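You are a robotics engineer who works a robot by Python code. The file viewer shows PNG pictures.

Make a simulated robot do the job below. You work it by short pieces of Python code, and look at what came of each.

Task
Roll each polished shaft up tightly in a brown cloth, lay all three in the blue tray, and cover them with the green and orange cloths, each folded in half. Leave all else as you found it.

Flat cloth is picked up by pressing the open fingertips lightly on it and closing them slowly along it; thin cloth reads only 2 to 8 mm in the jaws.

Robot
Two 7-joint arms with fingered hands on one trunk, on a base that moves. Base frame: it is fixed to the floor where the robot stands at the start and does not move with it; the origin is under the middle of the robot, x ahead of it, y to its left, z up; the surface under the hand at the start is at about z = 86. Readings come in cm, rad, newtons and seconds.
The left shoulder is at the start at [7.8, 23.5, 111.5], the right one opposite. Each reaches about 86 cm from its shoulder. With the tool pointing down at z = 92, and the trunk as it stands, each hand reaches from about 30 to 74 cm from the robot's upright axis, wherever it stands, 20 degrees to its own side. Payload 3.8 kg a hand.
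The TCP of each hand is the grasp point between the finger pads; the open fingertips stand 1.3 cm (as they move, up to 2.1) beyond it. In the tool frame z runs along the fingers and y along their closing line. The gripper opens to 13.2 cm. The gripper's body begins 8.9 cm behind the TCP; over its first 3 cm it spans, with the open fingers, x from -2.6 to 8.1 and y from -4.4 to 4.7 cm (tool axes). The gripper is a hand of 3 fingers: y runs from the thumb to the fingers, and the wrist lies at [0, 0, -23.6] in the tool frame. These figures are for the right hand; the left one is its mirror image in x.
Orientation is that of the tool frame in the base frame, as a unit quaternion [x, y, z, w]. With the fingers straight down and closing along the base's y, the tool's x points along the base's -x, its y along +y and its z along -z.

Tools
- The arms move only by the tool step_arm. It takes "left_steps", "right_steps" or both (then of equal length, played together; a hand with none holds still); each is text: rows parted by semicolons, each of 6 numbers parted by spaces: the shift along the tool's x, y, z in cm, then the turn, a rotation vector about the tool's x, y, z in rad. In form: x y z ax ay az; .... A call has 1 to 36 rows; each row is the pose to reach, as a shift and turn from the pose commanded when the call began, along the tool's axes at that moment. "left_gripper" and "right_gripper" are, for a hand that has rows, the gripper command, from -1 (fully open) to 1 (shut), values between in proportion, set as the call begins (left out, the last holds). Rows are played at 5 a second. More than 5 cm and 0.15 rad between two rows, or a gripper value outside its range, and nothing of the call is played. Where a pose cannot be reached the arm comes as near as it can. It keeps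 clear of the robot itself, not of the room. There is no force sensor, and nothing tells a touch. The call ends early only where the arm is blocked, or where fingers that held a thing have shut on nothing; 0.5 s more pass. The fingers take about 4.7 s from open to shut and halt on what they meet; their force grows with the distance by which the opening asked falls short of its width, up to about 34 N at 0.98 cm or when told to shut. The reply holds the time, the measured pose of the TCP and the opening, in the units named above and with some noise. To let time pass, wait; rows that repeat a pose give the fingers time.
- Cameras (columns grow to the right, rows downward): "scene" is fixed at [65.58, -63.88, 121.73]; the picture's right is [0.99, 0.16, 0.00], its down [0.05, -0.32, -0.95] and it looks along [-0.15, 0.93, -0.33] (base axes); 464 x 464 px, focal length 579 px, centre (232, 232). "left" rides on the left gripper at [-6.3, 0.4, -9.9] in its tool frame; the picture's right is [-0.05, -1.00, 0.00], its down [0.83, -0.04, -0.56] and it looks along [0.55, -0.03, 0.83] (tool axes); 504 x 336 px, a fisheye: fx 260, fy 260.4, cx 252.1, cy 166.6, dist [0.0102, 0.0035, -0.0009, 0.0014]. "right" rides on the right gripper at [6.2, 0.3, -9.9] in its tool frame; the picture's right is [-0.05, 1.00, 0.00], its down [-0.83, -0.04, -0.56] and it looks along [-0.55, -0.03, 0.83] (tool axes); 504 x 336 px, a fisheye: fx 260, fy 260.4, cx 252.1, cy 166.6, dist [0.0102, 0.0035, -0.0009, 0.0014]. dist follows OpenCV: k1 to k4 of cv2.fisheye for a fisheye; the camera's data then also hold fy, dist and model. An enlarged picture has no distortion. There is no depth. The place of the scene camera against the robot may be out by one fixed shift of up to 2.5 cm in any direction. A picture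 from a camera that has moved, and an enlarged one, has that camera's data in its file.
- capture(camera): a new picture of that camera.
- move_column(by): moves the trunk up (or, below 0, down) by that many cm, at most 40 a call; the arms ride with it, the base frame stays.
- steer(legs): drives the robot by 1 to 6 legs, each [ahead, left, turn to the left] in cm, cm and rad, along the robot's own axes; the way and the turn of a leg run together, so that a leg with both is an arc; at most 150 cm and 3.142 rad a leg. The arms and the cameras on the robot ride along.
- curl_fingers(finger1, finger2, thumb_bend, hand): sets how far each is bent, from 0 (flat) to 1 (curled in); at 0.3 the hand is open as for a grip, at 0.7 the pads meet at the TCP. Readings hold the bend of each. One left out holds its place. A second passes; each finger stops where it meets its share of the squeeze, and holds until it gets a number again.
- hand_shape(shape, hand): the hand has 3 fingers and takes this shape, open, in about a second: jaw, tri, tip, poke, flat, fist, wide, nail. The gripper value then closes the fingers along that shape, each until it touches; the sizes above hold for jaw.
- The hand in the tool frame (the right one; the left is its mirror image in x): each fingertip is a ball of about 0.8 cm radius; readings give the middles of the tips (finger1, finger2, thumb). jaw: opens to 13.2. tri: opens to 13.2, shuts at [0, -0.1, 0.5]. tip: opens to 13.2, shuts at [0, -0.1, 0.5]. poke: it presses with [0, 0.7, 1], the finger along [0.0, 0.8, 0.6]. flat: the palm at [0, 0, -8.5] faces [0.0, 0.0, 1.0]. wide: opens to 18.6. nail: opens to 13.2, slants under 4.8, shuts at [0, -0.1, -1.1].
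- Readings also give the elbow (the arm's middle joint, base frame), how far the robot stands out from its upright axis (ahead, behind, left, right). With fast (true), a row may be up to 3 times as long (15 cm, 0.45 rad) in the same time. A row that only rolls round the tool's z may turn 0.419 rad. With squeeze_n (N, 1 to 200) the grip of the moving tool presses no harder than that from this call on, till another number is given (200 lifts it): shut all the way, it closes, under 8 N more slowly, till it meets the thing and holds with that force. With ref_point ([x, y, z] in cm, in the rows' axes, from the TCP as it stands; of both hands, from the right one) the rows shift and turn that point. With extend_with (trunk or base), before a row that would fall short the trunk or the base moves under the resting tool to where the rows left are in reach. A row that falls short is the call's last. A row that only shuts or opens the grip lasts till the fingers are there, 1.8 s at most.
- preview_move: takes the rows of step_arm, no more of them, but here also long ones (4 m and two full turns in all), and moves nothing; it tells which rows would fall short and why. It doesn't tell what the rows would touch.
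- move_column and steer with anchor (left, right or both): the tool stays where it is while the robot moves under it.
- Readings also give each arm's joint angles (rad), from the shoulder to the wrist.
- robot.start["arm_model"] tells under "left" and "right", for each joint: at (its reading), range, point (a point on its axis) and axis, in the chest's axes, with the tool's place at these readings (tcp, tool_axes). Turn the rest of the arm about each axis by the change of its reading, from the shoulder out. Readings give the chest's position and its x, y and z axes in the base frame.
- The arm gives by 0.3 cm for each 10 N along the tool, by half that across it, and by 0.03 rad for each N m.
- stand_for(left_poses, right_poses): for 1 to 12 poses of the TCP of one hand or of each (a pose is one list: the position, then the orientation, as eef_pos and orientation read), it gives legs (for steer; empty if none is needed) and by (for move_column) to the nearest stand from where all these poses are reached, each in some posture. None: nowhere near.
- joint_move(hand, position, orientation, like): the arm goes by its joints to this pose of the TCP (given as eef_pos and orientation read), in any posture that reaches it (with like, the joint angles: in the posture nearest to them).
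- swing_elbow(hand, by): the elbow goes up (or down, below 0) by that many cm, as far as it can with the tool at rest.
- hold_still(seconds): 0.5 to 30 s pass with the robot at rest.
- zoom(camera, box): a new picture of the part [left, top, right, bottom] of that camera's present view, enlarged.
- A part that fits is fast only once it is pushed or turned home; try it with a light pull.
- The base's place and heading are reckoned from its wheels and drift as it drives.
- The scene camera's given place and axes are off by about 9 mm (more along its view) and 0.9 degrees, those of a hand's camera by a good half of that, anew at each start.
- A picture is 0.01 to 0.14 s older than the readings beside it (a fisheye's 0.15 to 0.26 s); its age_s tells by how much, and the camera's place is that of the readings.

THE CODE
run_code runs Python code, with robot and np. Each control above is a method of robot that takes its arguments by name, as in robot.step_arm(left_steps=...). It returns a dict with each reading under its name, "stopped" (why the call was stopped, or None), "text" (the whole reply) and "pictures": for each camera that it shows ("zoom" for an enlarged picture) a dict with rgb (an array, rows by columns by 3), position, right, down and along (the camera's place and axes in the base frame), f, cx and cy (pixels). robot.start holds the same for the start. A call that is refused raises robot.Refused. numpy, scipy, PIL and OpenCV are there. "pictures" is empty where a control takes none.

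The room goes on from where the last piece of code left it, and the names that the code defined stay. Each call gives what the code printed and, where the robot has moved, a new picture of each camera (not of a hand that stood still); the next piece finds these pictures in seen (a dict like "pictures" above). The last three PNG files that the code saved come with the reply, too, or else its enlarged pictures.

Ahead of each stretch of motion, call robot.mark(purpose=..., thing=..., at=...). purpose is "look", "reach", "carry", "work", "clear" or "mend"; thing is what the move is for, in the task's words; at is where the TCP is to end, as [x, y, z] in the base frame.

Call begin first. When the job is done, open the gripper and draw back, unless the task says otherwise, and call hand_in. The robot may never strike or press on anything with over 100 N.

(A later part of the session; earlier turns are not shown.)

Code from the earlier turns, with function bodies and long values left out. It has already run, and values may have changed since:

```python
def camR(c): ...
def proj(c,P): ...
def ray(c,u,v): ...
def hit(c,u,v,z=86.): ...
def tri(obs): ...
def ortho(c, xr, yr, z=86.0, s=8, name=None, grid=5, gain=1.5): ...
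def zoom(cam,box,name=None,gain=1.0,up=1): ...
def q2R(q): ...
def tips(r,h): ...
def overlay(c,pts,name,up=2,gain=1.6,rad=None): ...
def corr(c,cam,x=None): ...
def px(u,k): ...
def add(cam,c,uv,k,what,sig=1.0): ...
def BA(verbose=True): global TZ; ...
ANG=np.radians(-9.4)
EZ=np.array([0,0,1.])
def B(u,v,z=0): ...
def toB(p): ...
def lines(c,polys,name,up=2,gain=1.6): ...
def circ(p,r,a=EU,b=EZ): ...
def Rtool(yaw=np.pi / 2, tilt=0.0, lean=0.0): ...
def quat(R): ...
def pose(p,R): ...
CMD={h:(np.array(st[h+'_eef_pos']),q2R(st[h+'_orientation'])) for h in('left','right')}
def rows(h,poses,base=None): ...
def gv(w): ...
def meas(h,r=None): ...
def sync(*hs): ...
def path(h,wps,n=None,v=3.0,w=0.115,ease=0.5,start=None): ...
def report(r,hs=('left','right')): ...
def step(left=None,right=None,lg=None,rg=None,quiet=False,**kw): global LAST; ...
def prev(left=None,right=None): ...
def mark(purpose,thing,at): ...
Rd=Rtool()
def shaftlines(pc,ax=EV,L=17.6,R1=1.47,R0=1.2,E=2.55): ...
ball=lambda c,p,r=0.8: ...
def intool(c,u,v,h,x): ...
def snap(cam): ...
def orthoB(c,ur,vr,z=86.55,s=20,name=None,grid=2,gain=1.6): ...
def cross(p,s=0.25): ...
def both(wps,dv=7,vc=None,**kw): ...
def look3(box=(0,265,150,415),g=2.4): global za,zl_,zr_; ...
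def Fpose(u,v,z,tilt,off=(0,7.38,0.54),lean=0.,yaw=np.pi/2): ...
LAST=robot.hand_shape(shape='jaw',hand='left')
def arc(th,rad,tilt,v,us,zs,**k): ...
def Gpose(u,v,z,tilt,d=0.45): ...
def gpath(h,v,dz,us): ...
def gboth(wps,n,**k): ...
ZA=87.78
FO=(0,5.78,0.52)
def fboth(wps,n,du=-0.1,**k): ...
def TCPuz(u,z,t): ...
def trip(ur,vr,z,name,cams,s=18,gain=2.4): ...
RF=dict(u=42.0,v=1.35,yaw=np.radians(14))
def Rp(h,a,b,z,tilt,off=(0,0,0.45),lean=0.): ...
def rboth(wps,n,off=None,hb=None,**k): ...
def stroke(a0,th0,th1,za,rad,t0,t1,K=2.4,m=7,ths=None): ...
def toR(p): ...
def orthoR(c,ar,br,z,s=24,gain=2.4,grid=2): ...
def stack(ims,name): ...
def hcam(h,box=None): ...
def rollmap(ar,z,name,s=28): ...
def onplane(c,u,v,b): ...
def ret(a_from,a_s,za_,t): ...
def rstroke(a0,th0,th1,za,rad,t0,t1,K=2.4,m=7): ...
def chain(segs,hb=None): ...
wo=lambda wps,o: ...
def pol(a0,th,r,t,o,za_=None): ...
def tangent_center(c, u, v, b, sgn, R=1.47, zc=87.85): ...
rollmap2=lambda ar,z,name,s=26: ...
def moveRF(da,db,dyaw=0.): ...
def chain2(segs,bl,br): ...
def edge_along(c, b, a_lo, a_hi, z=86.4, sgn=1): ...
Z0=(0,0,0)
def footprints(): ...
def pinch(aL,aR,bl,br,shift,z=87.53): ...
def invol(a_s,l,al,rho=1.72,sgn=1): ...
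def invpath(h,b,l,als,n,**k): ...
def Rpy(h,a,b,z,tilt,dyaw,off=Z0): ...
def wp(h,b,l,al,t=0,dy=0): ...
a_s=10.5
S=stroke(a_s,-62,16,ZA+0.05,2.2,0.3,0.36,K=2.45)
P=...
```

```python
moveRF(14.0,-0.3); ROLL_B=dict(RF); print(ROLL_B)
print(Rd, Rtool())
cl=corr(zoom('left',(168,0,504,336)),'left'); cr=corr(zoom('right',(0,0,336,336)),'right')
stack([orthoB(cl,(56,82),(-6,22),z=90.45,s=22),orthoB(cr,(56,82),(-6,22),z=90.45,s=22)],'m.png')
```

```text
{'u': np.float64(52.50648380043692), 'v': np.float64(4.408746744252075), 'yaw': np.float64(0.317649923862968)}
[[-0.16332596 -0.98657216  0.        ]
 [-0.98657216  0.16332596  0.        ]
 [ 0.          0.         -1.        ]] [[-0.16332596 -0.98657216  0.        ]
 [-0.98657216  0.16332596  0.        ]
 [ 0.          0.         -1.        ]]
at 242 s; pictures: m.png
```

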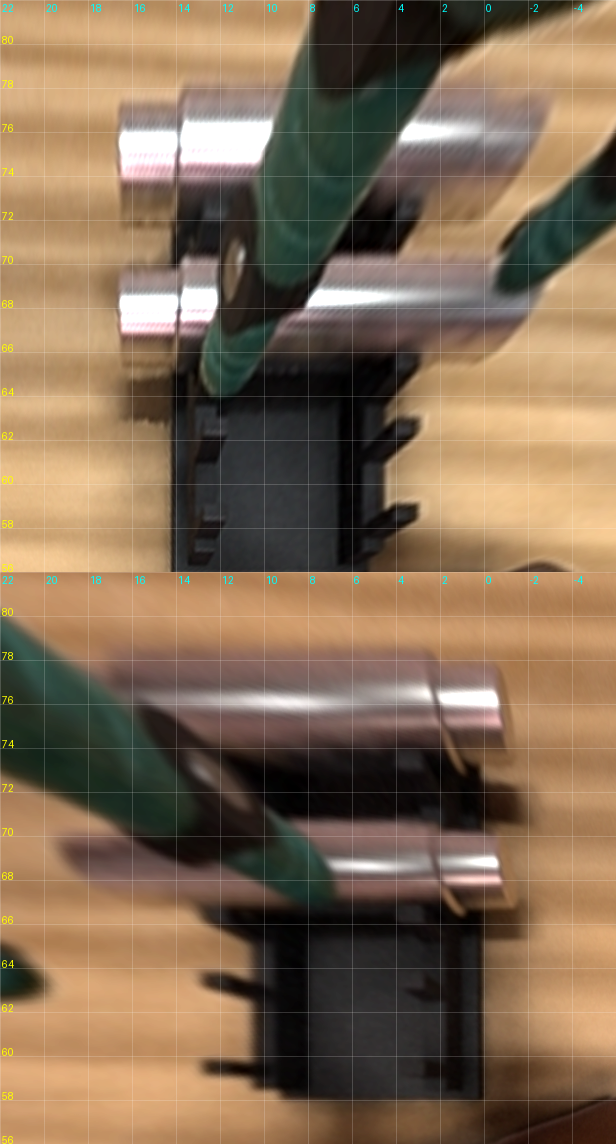

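```python
cs=corr(zoom('scene',(80,190,290,400)),'scene')
orthoB(cs,(24,58),(14,47),z=86.55,s=24,name='m.png',gain=2.2)
S1=B(68.0,7.8,90.2); S2=B(75.4,8.1,90.45)
def gp(S,t,up=0.,dz=0.3):
    R=Rtool(tilt=t); return (S-R[:,2]*dz+EZ*up,R)
for t in (0.15,0.25,0.35):
    print(t); prev(left=[gp(S1,t,5),gp(S1,t)],right=[(B(56,-10,98),Rtool(tilt=0.3))]*2)
for t in (0.3,0.4,0.5):
    print(t); prev(right=[gp(S2,t,5),gp(S2,t)],left=[(B(50,25,98),Rtool(tilt=0.1))]*2)
```

```text
0.15
left hand would fall short: row 1, 2 (row 1: the arm is stretched; short by 0.7 cm and 0.017 rad; the last pose is in reach with the trunk moved by -5.0 cm; with extend_with the robot looks for a place from which the rows are in reach)
0.25
every row is in reach
0.35
every row is in reach
0.3
right hand would fall short: row 1, 2 (row 1: the arm is stretched; short by 2.2 cm and 0.035 rad; no clear posture reaches the last pose from here; it does with the base 10.0 cm ahead and 0.0 to the left; it does with the tool turned by [0.297, -0.419, 0.105] rad about the base axes; with extend_with the robot looks for a place from which the rows are in reach)
0.4
right hand would fall short: row 1 (row 1: the arm is stretched; short by 0.4 cm and 0.0 rad; another posture of the arm reaches the last pose; with extend_with the robot looks for a place from which the rows are in reach)
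0.5
every row is in reach
at 243 s; pictures: scene, m.png
```

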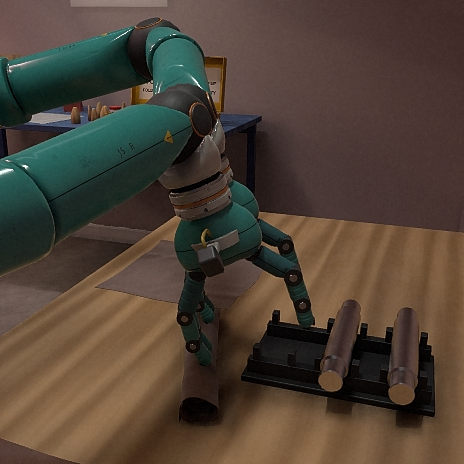

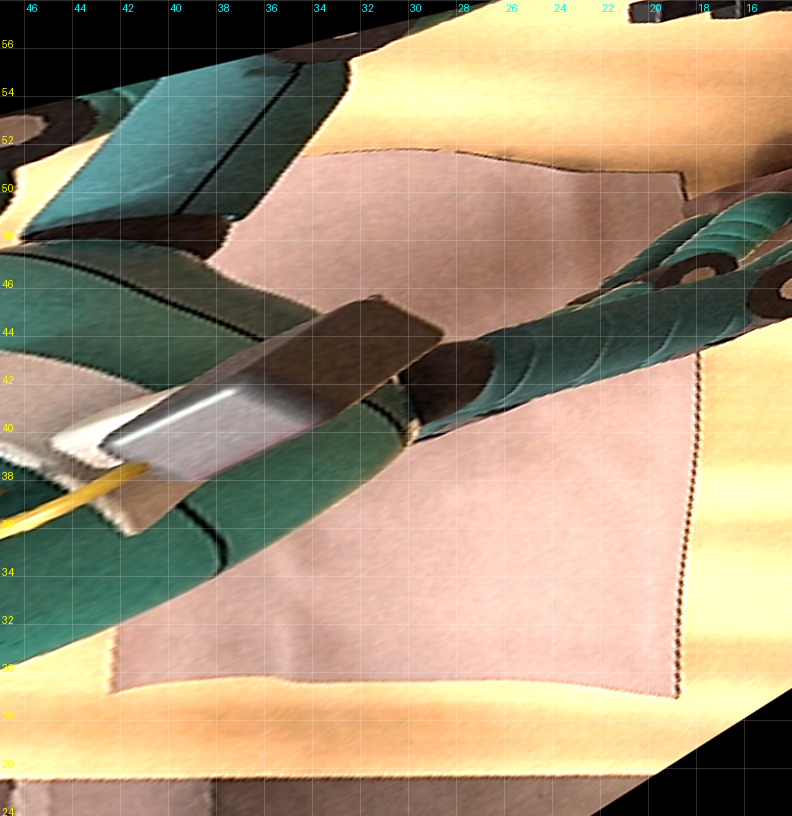

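```python
RL=Rtool(tilt=0.28); RR=Rtool(tilt=0.5)
gL=gp(S1,0.28)
mark('reach','polished shaft',gL[0])
pl,Rl=CMD['left']; pr,Rr=CMD['right']
PL=path('left',[(pl+EZ*2.2,Rl),(B(62.5,9.5,96.0),Rtool(yaw=np.pi/2+0.1,tilt=0.3)),(gL[0]-RL[:,2]*3.2,RL)],n=12)
PR=path('right',[(pr+EZ*2.2,Rr),(B(61,-4,97.5),Rtool(yaw=np.pi/2+0.15,tilt=0.4)),(B(63,-8,98.5),Rtool(tilt=0.45))],n=12)
r=step(left=PL,right=PR,lg=gv(4.6),rg=gv(4.6))
cl=corr(zoom('left',(84,0,420,336)),'left')
lines(cl,shaftlines(S1),'b.png',up=1.6)
za=zoom('scene',(150,230,400,440),'a.png',2.0,2)
```

```text
t=246.2 left: B[66.94  7.85 93.53] err[-0.1   0.05 -0.03] rot[-0.001  0.003  0.001] w=4.66 tips=[[-1.22, 3.15, 0.52], [1.27, 3.12, 0.43], [-0.06, -3.27, 0.34]]
t=246.2 right: B[63.04 -7.96 98.5 ] err[0.04 0.04 0.  ] rot[-0.001  0.001  0.005] w=4.56 tips=[[1.17, 3.15, 0.51], [-1.26, 3.05, 0.57], [-0.04, -3.21, 0.4]]
at 246 s; pictures: scene, right, left, b.png, a.png
```

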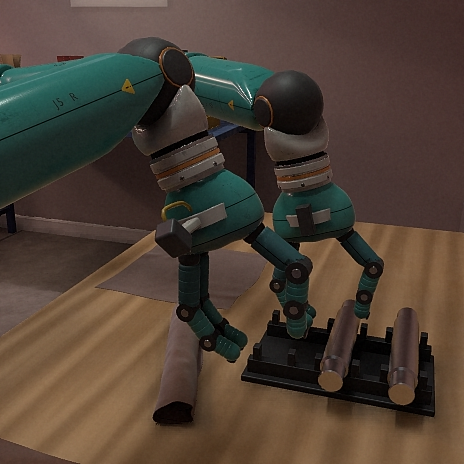

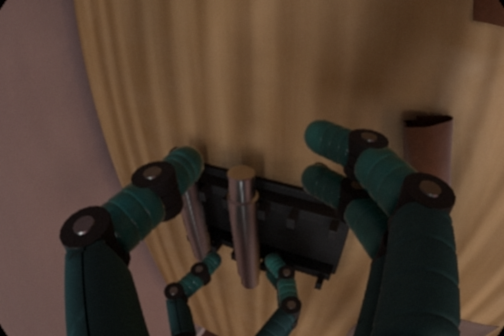

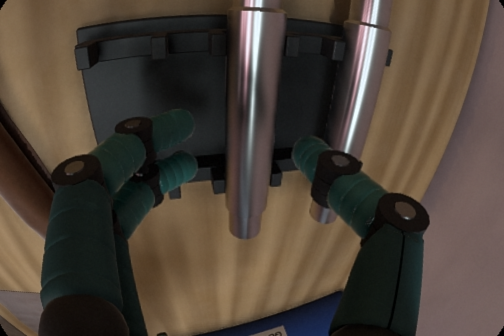

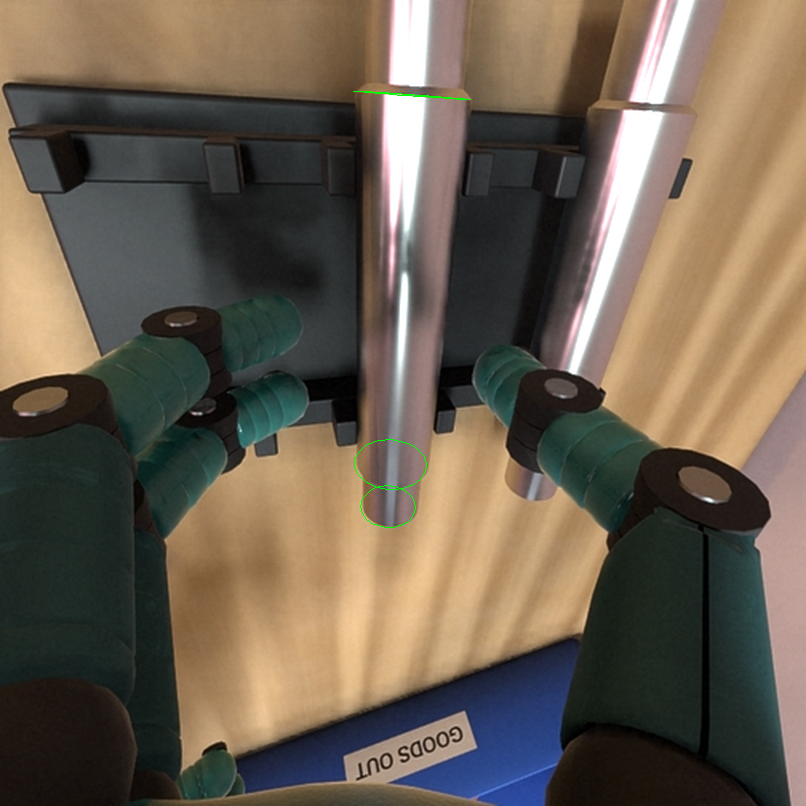

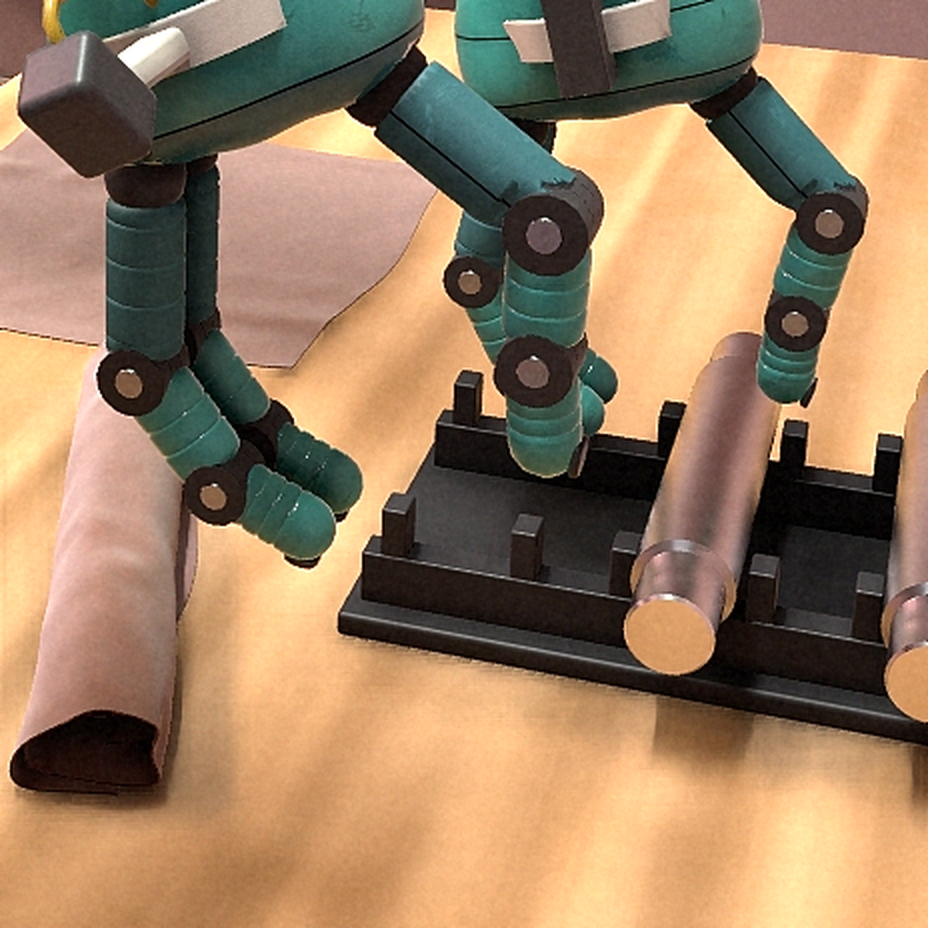

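```python
gL=gp(S1+B(0.05,0,0),0.28,dz=0.2)
r=step(left=path('left',[gL],n=4,ease=1),quiet=True)
r=step(left=[gL]*6,lg=1,squeeze_n=28)
mark('carry','polished shaft',B(37.35,30.3,88.0))
r=step(left=path('left',[(gL[0]+EZ*3.5,RL)],n=5,ease=0.8))
za=zoom('scene',(200,230,450,440),'a.png',2.0,2)
```

```text
t=250.1 left: B[67.95  7.8  90.3 ] err[-0.05  0.   -0.09] rot[0.002 0.002 0.001] w=2.63 tips=[[-1.15, 1.79, 0.5], [1.19, 1.77, 0.52], [-0.04, -2.28, 0.24]]
t=251.5 left: B[67.93  7.8  93.88] err[-0.07 -0.   -0.01] rot[0.002 0.002 0.001] w=2.61 tips=[[-1.15, 1.79, 0.5], [1.19, 1.77, 0.52], [-0.04, -2.28, 0.24]]
at 251 s; pictures: scene, left, a.png
```

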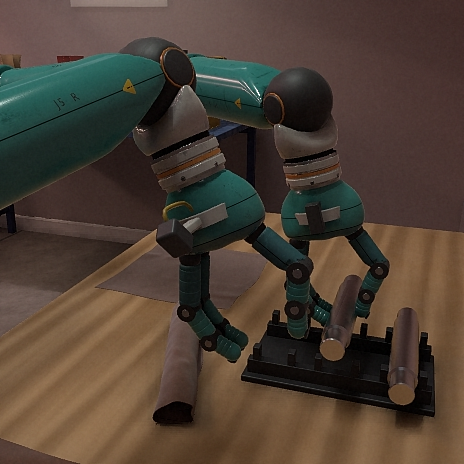

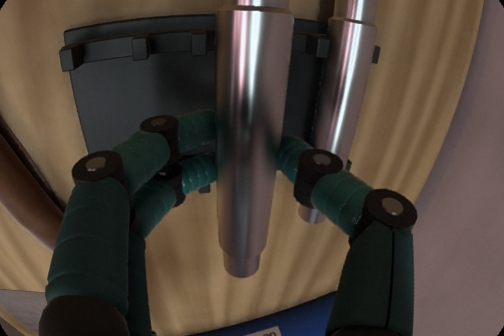

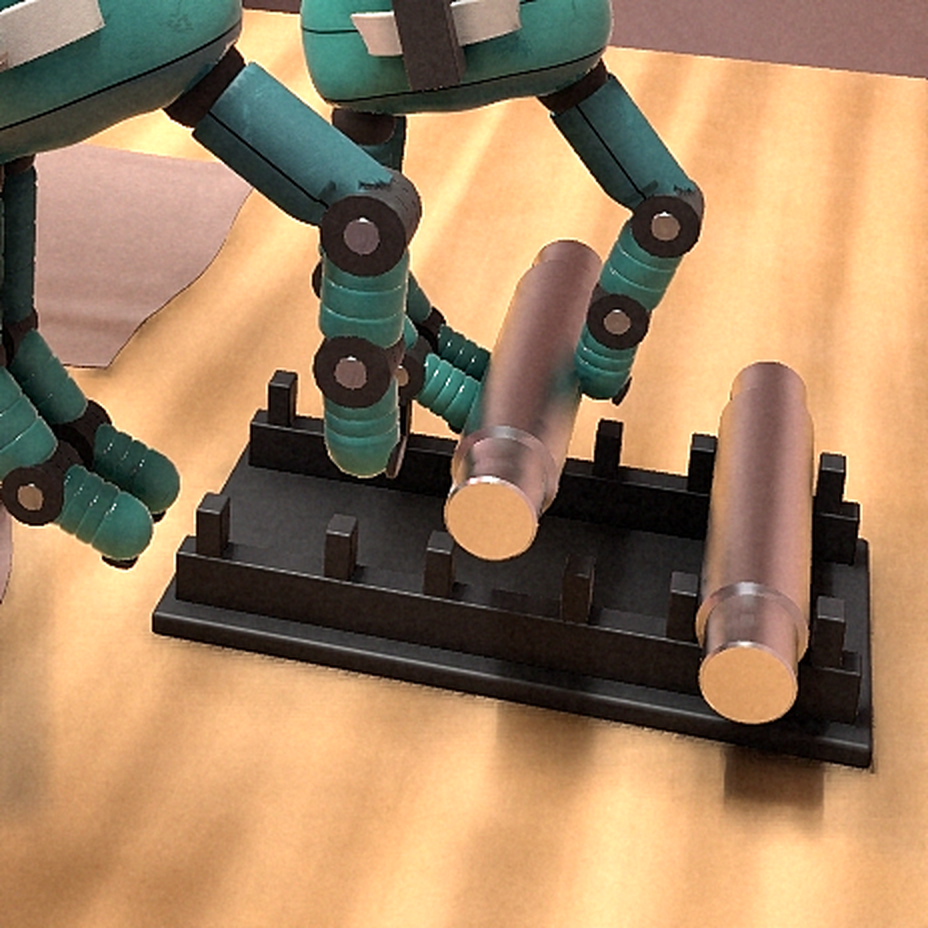

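```python
gR=gp(S2,0.5,dz=0.2)
tC=B(37.35-0.25-0.3,30.3-0.15,87.75)
mark('carry','polished shaft',tC)
PL=path('left',[(B(58,17,95.0),Rtool(tilt=0.2)),(B(42,28,93),Rtool(tilt=0.05)),(tC+EZ*2.2,Rd)],n=18)
PR=[CMD['right']]*3+path('right',[(B(68,0,98),Rtool(tilt=0.48)),(gR[0]-RR[:,2]*3.4,RR)],n=15)
r=step(left=PL,right=PR)
cl=corr(zoom('left',(84,0,420,336)),'left'); cr=corr(zoom('right',(84,0,420,336)),'right')
pl,Rl=meas('left')
lines(cl,shaftlines(pl+Rl@np.array([0,-0.25,0.2])),'b.png',up=1.6)
lines(cr,shaftlines(S2),'c.png',up=1.6)
cs=corr(zoom('scene',(80,190,290,400)),'scene')
stack([orthoB(cl,(26,54),(14,47),z=86.3,s=20,gain=2.2)],'m.png')
```

```text
t=255.5 left: B[36.75 30.17 89.89] err[-0.05  0.02 -0.06] rot[ 0. -0. -0.] w=2.58 tips=[[-1.15, 1.79, 0.5], [1.19, 1.77, 0.52], [-0.04, -2.28, 0.24]]
t=255.5 right: B[73.76  8.23 93.55] err[ 0.08  0.13 -0.06] rot[0.001 0.007 0.002] w=4.56 tips=[[1.17, 3.15, 0.51], [-1.26, 3.05, 0.57], [-0.04, -3.21, 0.4]]
at 255 s; pictures: scene, right, left, b.png, c.png, m.png
```

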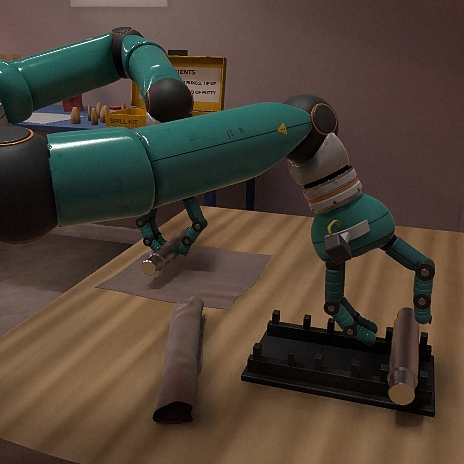

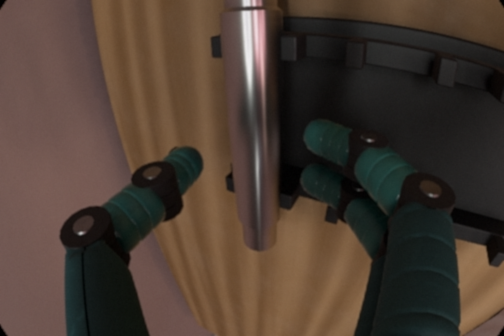

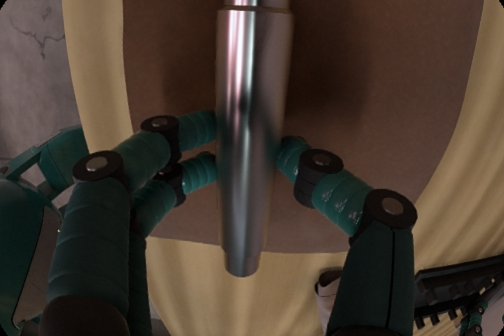

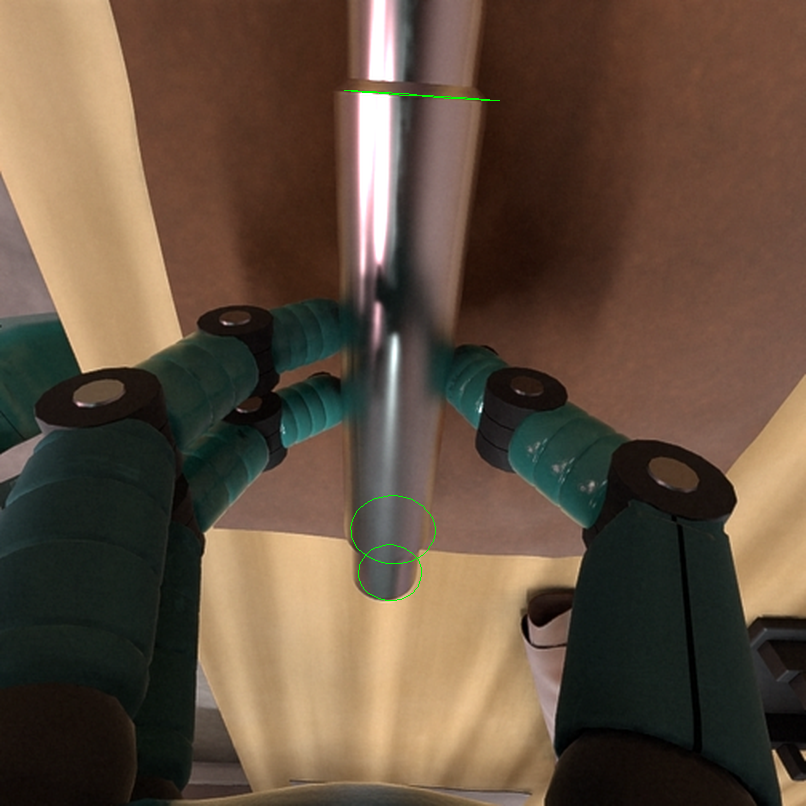

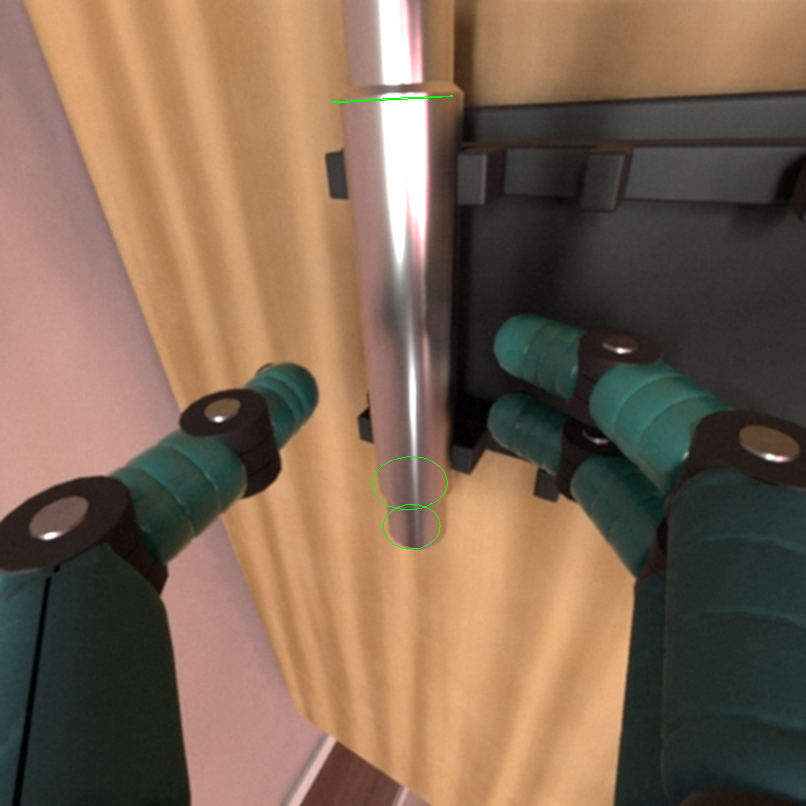

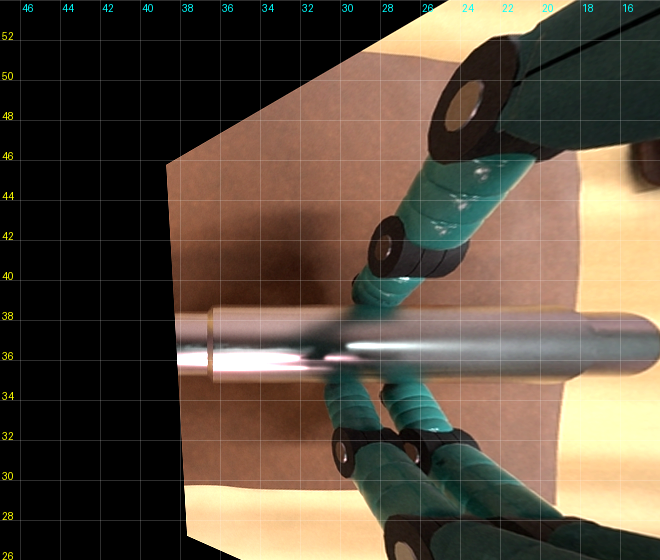

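```python
tC=B(37.2,30.25,87.74)
gR=gp(S2+B(-0.1,0,0),0.5,dz=0.2)
r=step(left=path('left',[(tC,Rd)],n=6,ease=1),right=path('right',[gR],n=6,ease=1))
r=step(left=[CMD['left']]*6,right=[gR]*6,lg=gv(4.2),rg=1,squeeze_n=28)
mark('carry','polished shaft',B(37.4,-27.1,88.0))
r=step(left=path('left',[(tC+EZ*4.5,Rd)],n=5,ease=0.8),right=path('right',[(gR[0]+EZ*3.5+B(-0.2,0),RR)],n=5,ease=0.8))
za=zoom('scene',(80,190,460,440),'a.png',2.0,2)
```

```text
t=257.3 left: B[37.18 30.25 87.84] err[-0.02 -0.    0.1 ] rot[-0.    -0.    -0.002] w=2.58 tips=[[-1.15, 1.79, 0.5], [1.19, 1.77, 0.52], [-0.04, -2.28, 0.24]]
t=257.3 right: B[75.23  8.2  90.51] err[ 0.03  0.1  -0.12] rot[-0.     0.005  0.   ] w=4.56 tips=[[1.17, 3.15, 0.51], [-1.26, 3.05, 0.57], [-0.04, -3.21, 0.4]]
t=259.7 left: B[37.2  30.24 87.75] err[ 0.   -0.01  0.01] rot[-0.    -0.    -0.002] w=4.27 tips=[[-1.18, 2.9, 0.53], [1.25, 2.94, 0.47], [0.03, -3.1, 0.4]]
t=259.7 right: B[75.24  8.16 90.51] err[ 0.03  0.06 -0.12] rot[-0.     0.005  0.   ] w=2.57 tips=[[1.21, 2.12, 0.51], [-1.2, 2.05, 0.46], [0.05, -1.97, 0.29]]
t=261.8 left: B[37.18 30.21 92.26] err[-0.02 -0.04  0.02] rot[ 0.  0. -0.] w=4.27 tips=[[-1.18, 2.9, 0.53], [1.25, 2.94, 0.47], [0.03, -3.1, 0.4]]
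t=261.8 right: B[75.04  8.14 94.06] err[ 0.03  0.04 -0.07] rot[0.003 0.008 0.002] w=2.51 tips=[[1.21, 2.12, 0.51], [-1.2, 2.05, 0.46], [-0.09, -1.92, 0.32]]
at 262 s; pictures: scene, right, left, a.png
```

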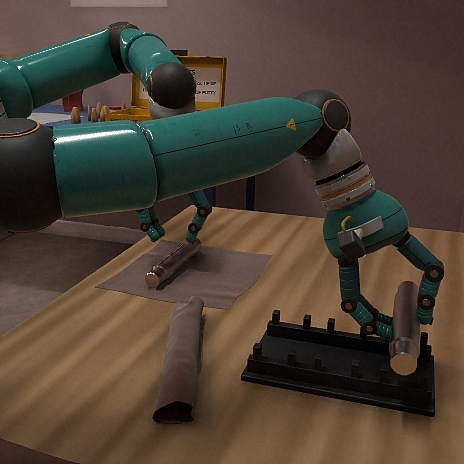

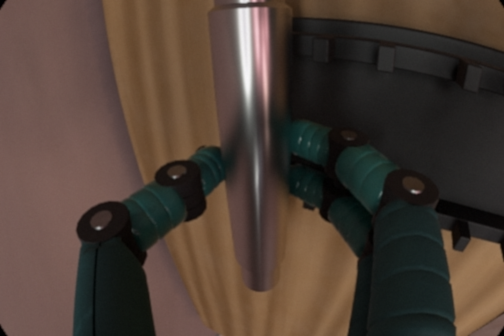

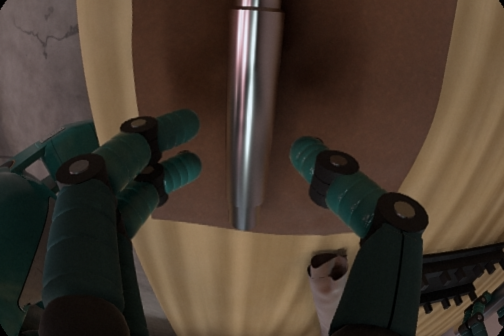

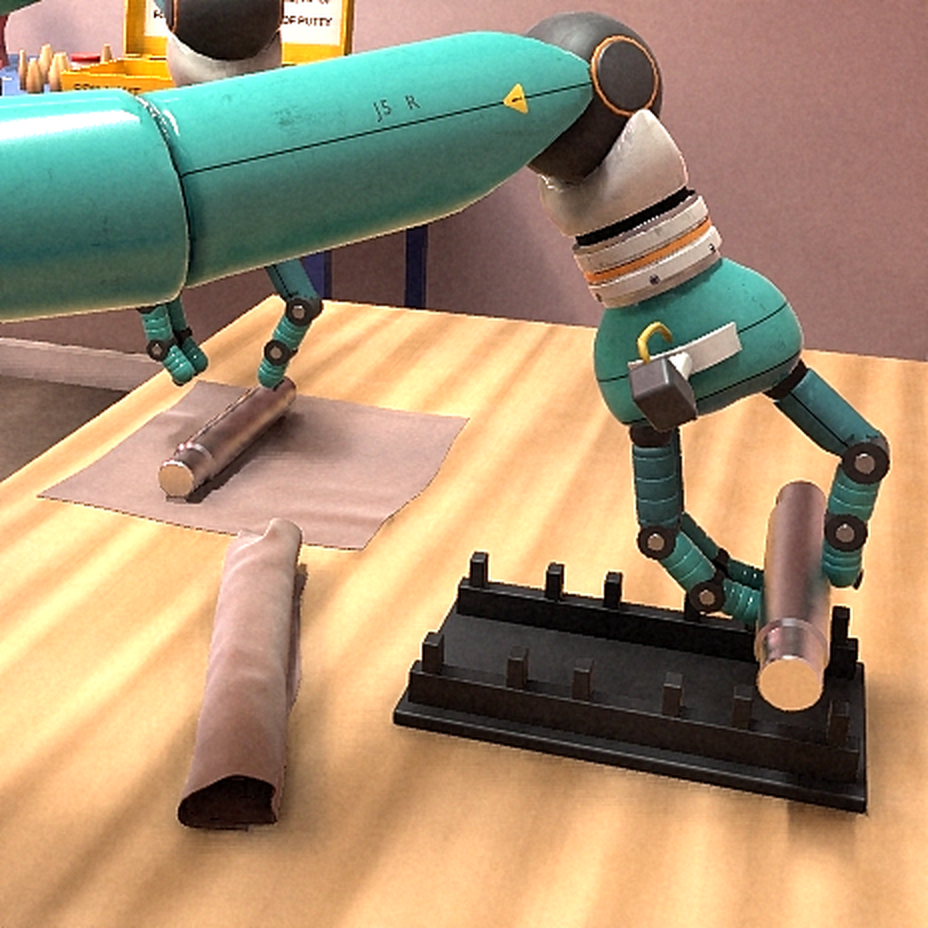

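```python
tA=B(37.4,-27.1,88.0)
PR=path('right',[(B(62,-4,95.0),Rtool(tilt=0.32)),(B(43,-22,93.5),Rtool(tilt=0.07)),(tA+EZ*3.0,Rd)],n=20)
prev(right=PR)
r=step(right=PR)
cr=corr(zoom('right',(84,0,420,336)),'right')
pr,Rr=meas('right')
lines(cr,shaftlines(pr+Rr@np.array([0,0,0.2])),'c.png',up=1.6)
stack([orthoB(corr(r['pictures']['right'],'right') if 'right' in r['pictures'] else cr,(24,56),(-44,-10),z=86.55,s=22,gain=2.2)],'m.png')
```

```text
every row is in reach
t=266.3 right: B[ 37.36 -27.08  91.11] err[-0.04  0.02  0.11] rot[ 0.003  0.003 -0.002] w=2.45 tips=[[1.21, 2.12, 0.51], [-1.2, 2.05, 0.46], [0.01, -2.04, 0.4]]
at 266 s; pictures: scene, right, c.png, m.png
```

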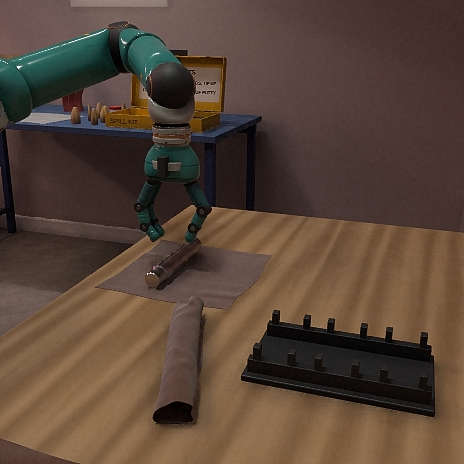

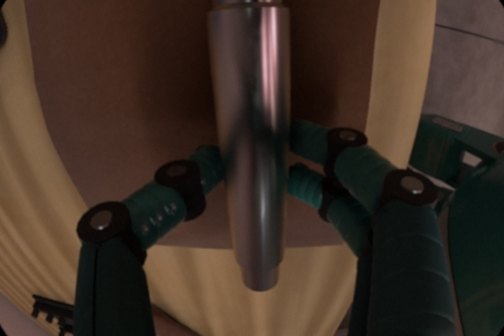

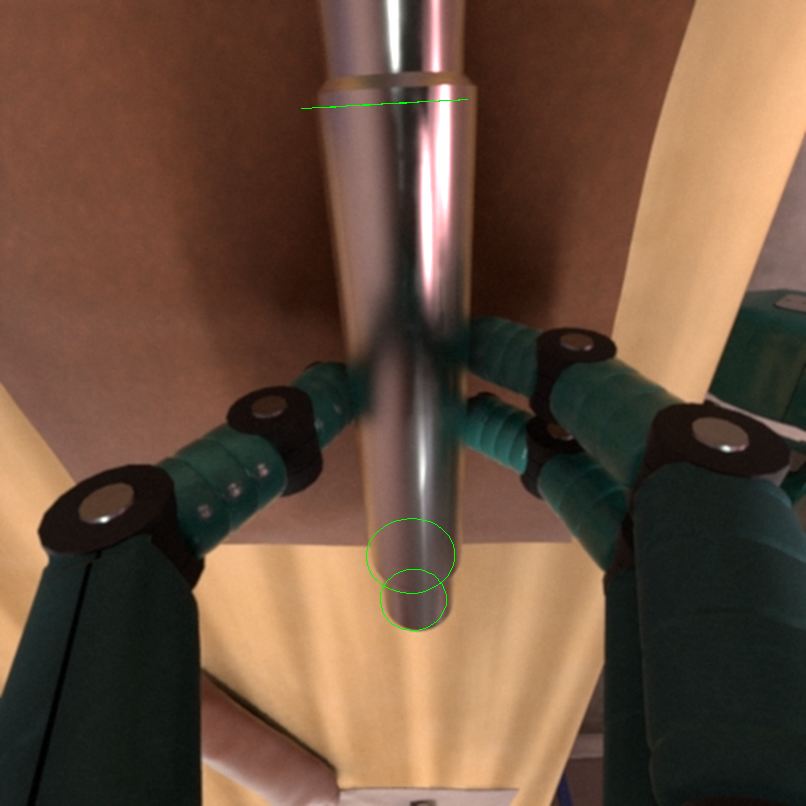

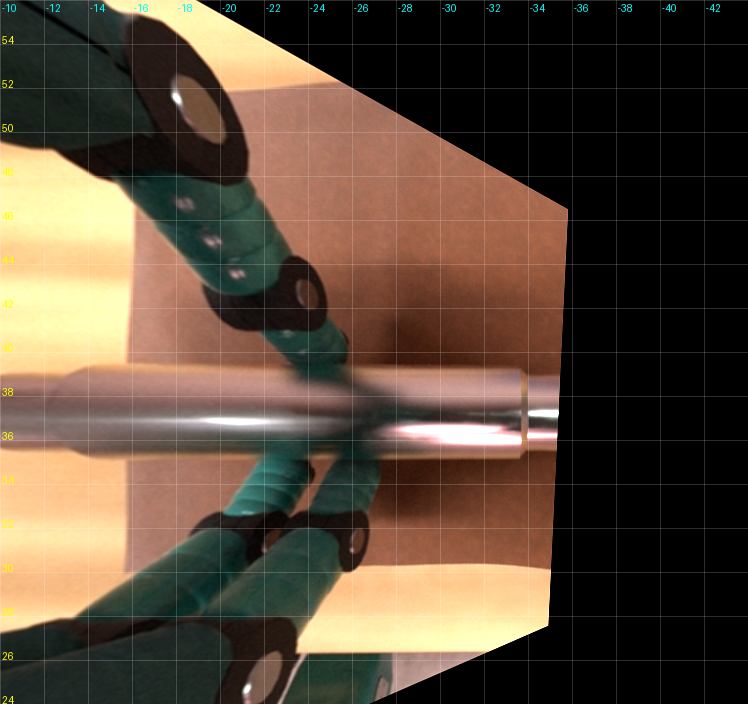

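```python
tA=B(38.1,-27.3,87.98)
mark('carry','polished shaft',tA)
r=step(right=path('right',[(tA+EZ*1.2,Rd),(tA,Rd)],n=7,ease=1))
mark('clear','polished shaft',tA+EZ*6)
r=step(right=[CMD['right']]*4,rg=gv(4.2))
r=step(right=path('right',[(tA+EZ*4.0,Rd),(tA+B(-2,-2,7),Rd)],n=6,ease=0.8))
print(r['text'])
cr=corr(zoom('right',(0,0,504,336),'c.png',2.0,1.6),'right')
```

```text
t=268.6 right: B[ 38.12 -27.26  88.15] err[0.02 0.04 0.17] rot[ 0.     0.003 -0.   ] w=2.44 tips=[[1.21, 2.12, 0.51], [-1.2, 2.05, 0.46], [0.01, -2.04, 0.4]]
t=270.3 right: B[ 38.1  -27.17  88.03] err[-0.    0.13  0.05] rot[ 0.     0.003 -0.   ] w=4.08 tips=[[1.23, 2.94, 0.55], [-1.26, 2.92, 0.48], [0.01, -3.03, 0.35]]
t=272.1 right: B[ 36.1  -29.19  95.07] err[0.   0.11 0.09] rot[0.002 0.001 0.003] w=4.09 tips=[[1.23, 2.94, 0.55], [-1.26, 2.92, 0.48], [0.01, -3.03, 0.35]]
t: 272.1
left_eef_pos: [41.5, 23.81, 92.23]
left_orientation: [-0.647, 0.763, 0.0, 0.0]
left_grip_width: 4.27
left_shape: jaw
left_bend: [0.57, 0.57, 0.56]
left_fingertips: [[-1.18, 2.9, 0.53], [1.25, 2.94, 0.47], [0.03, -3.1, 0.4]]
left_joint angles: [2.08, 1.484, -1.588, 2.18, -1.353, 1.375, 0.942]
left_elbow: [25.81, 48.72, 120.97]
right_eef_pos: [30.85, -34.69, 95.07]
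right_orientation: [-0.648, 0.762, 0.001, 0.0]
right_grip_width: 4.09
right_shape: jaw
right_bend: [0.57, 0.57, 0.58]
right_fingertips: [[1.23, 2.94, 0.55], [-1.26, 2.92, 0.48], [0.01, -3.03, 0.35]]
right_joint angles: [1.244, 2.115, -0.745, 2.429, 1.972, -1.339, -2.211]
right_elbow: [7.93, -53.1, 124.4]
right joints allow a turn about the tool's z of: [5.411, -0.698]
trunk travel left (down, up): [-40.6, 7.6]
robot x, y, heading: [-0.09, 0.05, 0.004]
stands out: [48.0, 28.0, 56.0, 61.0]
chest position: [3.11, -0.02, 110.75]
chest axes: [[0.9207, 0.0, -0.3902], [0.0, 1.0, 0.0], [0.3902, 0.0, 0.9207]]
at 272 s; pictures: scene, right, c.png
```

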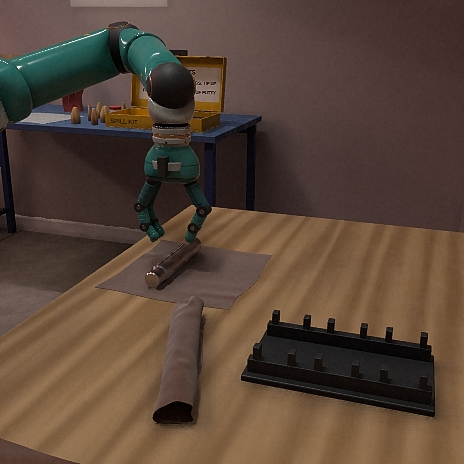

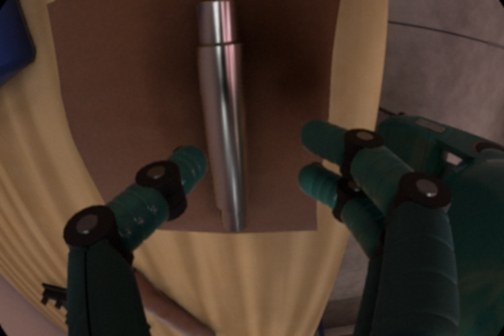

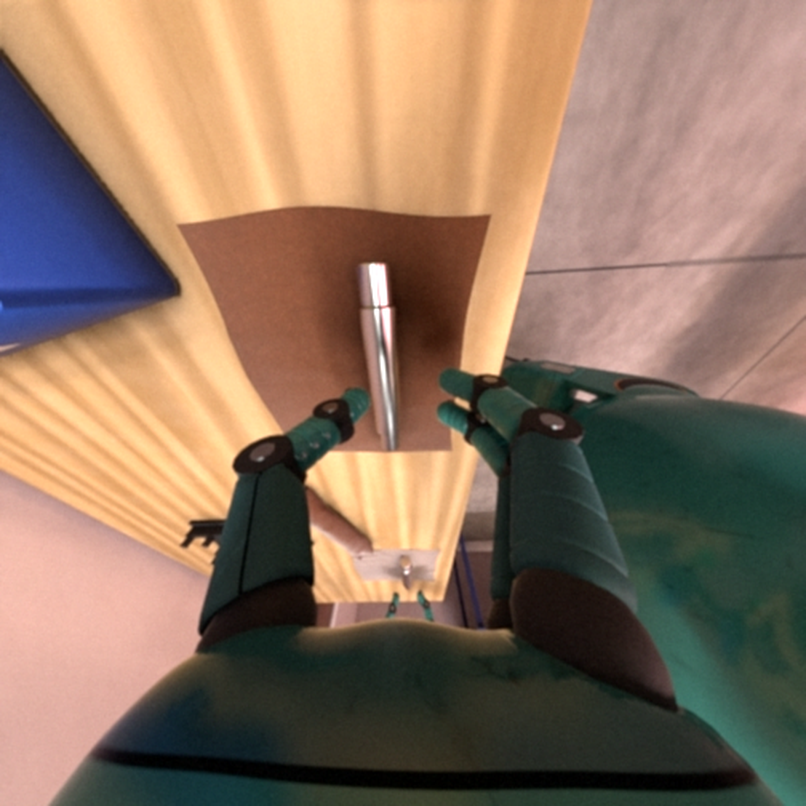

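```python
def goto(u,v,head,**k):
    x,y,h=LAST['robot x, y, heading']; d=B(u,v)[:2]-np.array([x,y]); dh=head-h
    c,s=np.cos(-(h+dh/2)),np.sin(-(h+dh/2)); leg=np.array([c*d[0]-s*d[1],s*d[0]+c*d[1]])/(np.sinc(dh/2/np.pi))
    return [float(leg[0]),float(leg[1]),float(dh)]
def steer(legs,**k):
    global LAST
    r=robot.steer(legs=legs,**k); LAST=r; sync()
    print(r.get('stopped'),r['robot x, y, heading'],toB(np.array(r['robot x, y, heading'][:2]+[0])).round(2)); 
    for h in('left','right'): print(h,toB(meas(h)[0]).round(2))
    return r
print(ANG)
mark('reach','brown cloth with the polished shaft',B(32,-20.4,92))
r=step(left=path('left',[(B(37.2,29.5,94),Rd),(B(37,24,96.5),Rd)],n=5,ease=0.8))
leg=goto(-6,-27.4,ANG); print(leg)
r=steer([leg])
cr=corr(zoom('right',(0,0,504,336),'c.png',2.0,1.6),'right')
cl=corr(zoom('left',(0,0,504,336),'b.png',2.0,1.6),'left')
```

```text
-0.16406094968746698
t=274.1 left: B[36.91 24.02 96.47] err[-0.09  0.02 -0.03] rot[ 0.003 -0.    -0.   ] w=4.27 tips=[[-1.18, 2.9, 0.53], [1.25, 2.94, 0.47], [0.03, -3.1, 0.4]]
[-8.194486556111244, -26.87399033785997, -0.168060949687467]
None [-10.23, -25.46, -0.165] [ -5.93 -26.79   0.  ]
left [34.29 -9.39 96.44]
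right [ 24.65 -61.72  95.08]
at 277 s; pictures: scene, right, left, c.png, b.png
```

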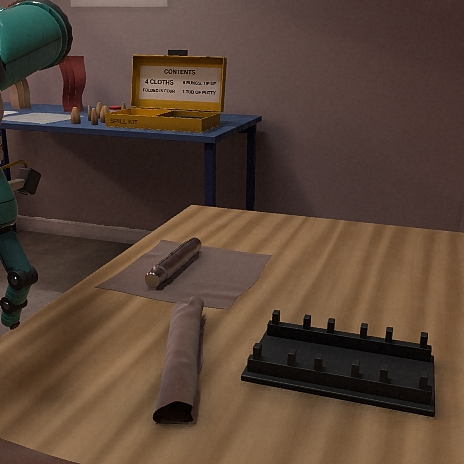

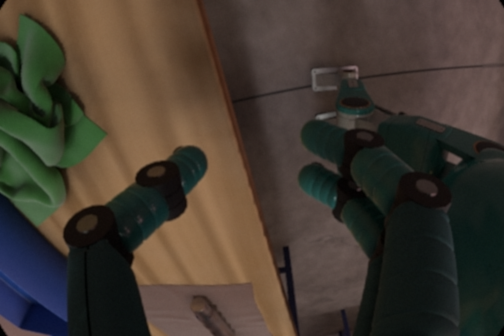

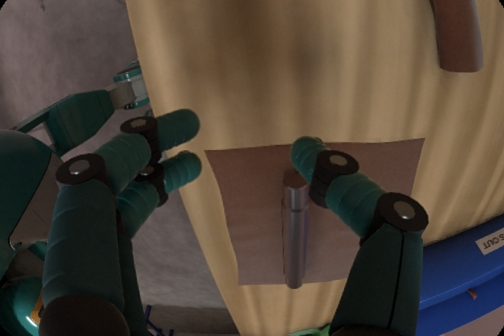

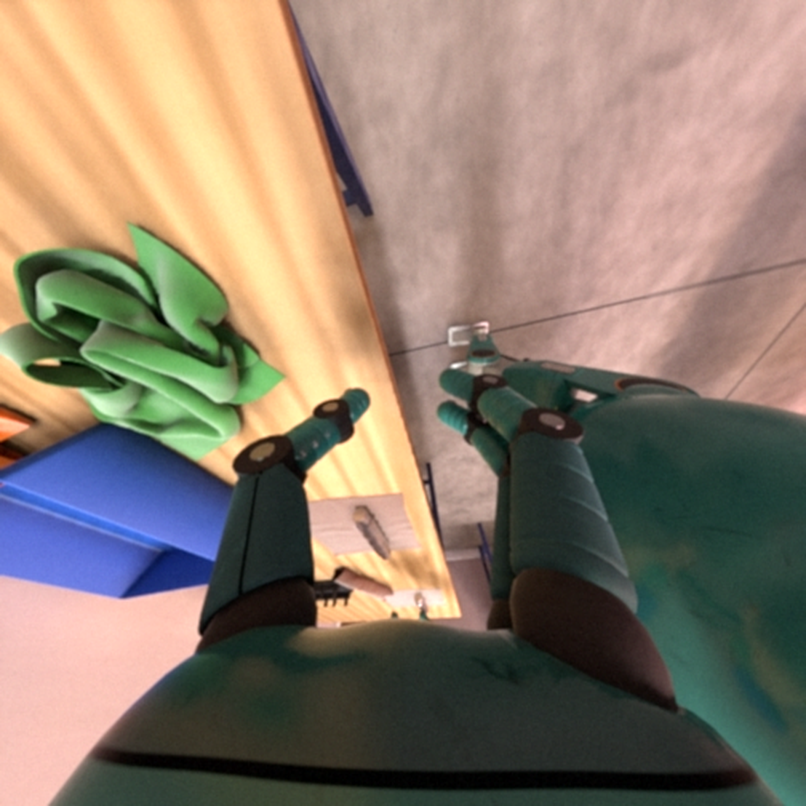

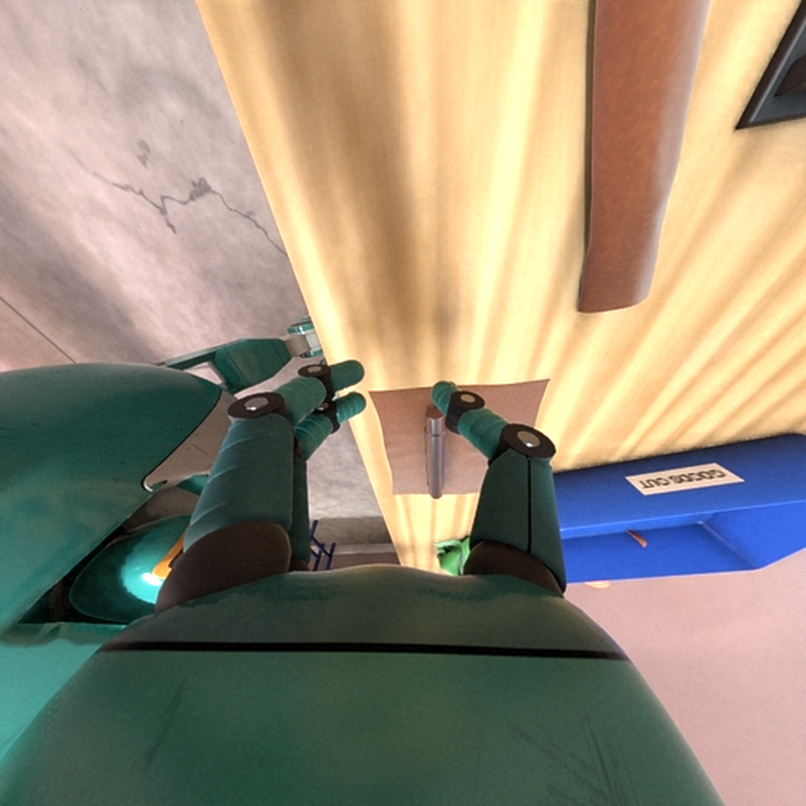

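```python
GREEN1=[cr,corr(zoom('right',(0,0,200,260)),'right')]
RF.update(u=38.0,v=-27.4,yaw=0.)
mark('reach','near edge of the brown cloth',Rp('right',-5.2,-7,87.6,0,Z0)[0])
PL=path('left',[Rp('left',-5.2,7,92.5,0,Z0)],n=12)
PR=path('right',[Rp('right',-6.5,-14,94.5,0,Z0),Rp('right',-5.2,-7,92.5,0,Z0)],n=12)
r=step(left=PL,right=PR,lg=gv(2.6),rg=gv(2.6))
def rollmap3(ar,z,name,s=26,br=(-15,15)):
    cl=hcam('left',(84,0,420,336)); cr=hcam('right',(84,0,420,336))
    stack([orthoR(cl,ar,br,z,s=s),orthoR(cr,ar,br,z,s=s)],name); return cl,cr
cl,cr=rollmap3((-12,6),86.55,'m.png',s=30)
stack([orthoR(cl,(-4,4),(-15,15),ZA,s=30),orthoR(cr,(-4,4),(-15,15),ZA,s=30)],'n.png')
```

```text
t=280.1 left: B[ 32.69 -20.52  92.24] err[-0.01 -0.12 -0.01] rot[ 0.004  0.001 -0.004] w=2.52 tips=[[-1.19, 2.13, 0.5], [1.2, 2.16, 0.49], [-0.05, -2.21, 0.42]]
t=280.1 right: B[ 32.75 -34.43  92.48] err[-0.05 -0.03 -0.02] rot[-0.    -0.003  0.001] w=2.57 tips=[[1.18, 2.08, 0.44], [-1.22, 2.04, 0.61], [0.05, -2.12, 0.49]]
at 280 s; pictures: scene, right, left, m.png, n.png
```

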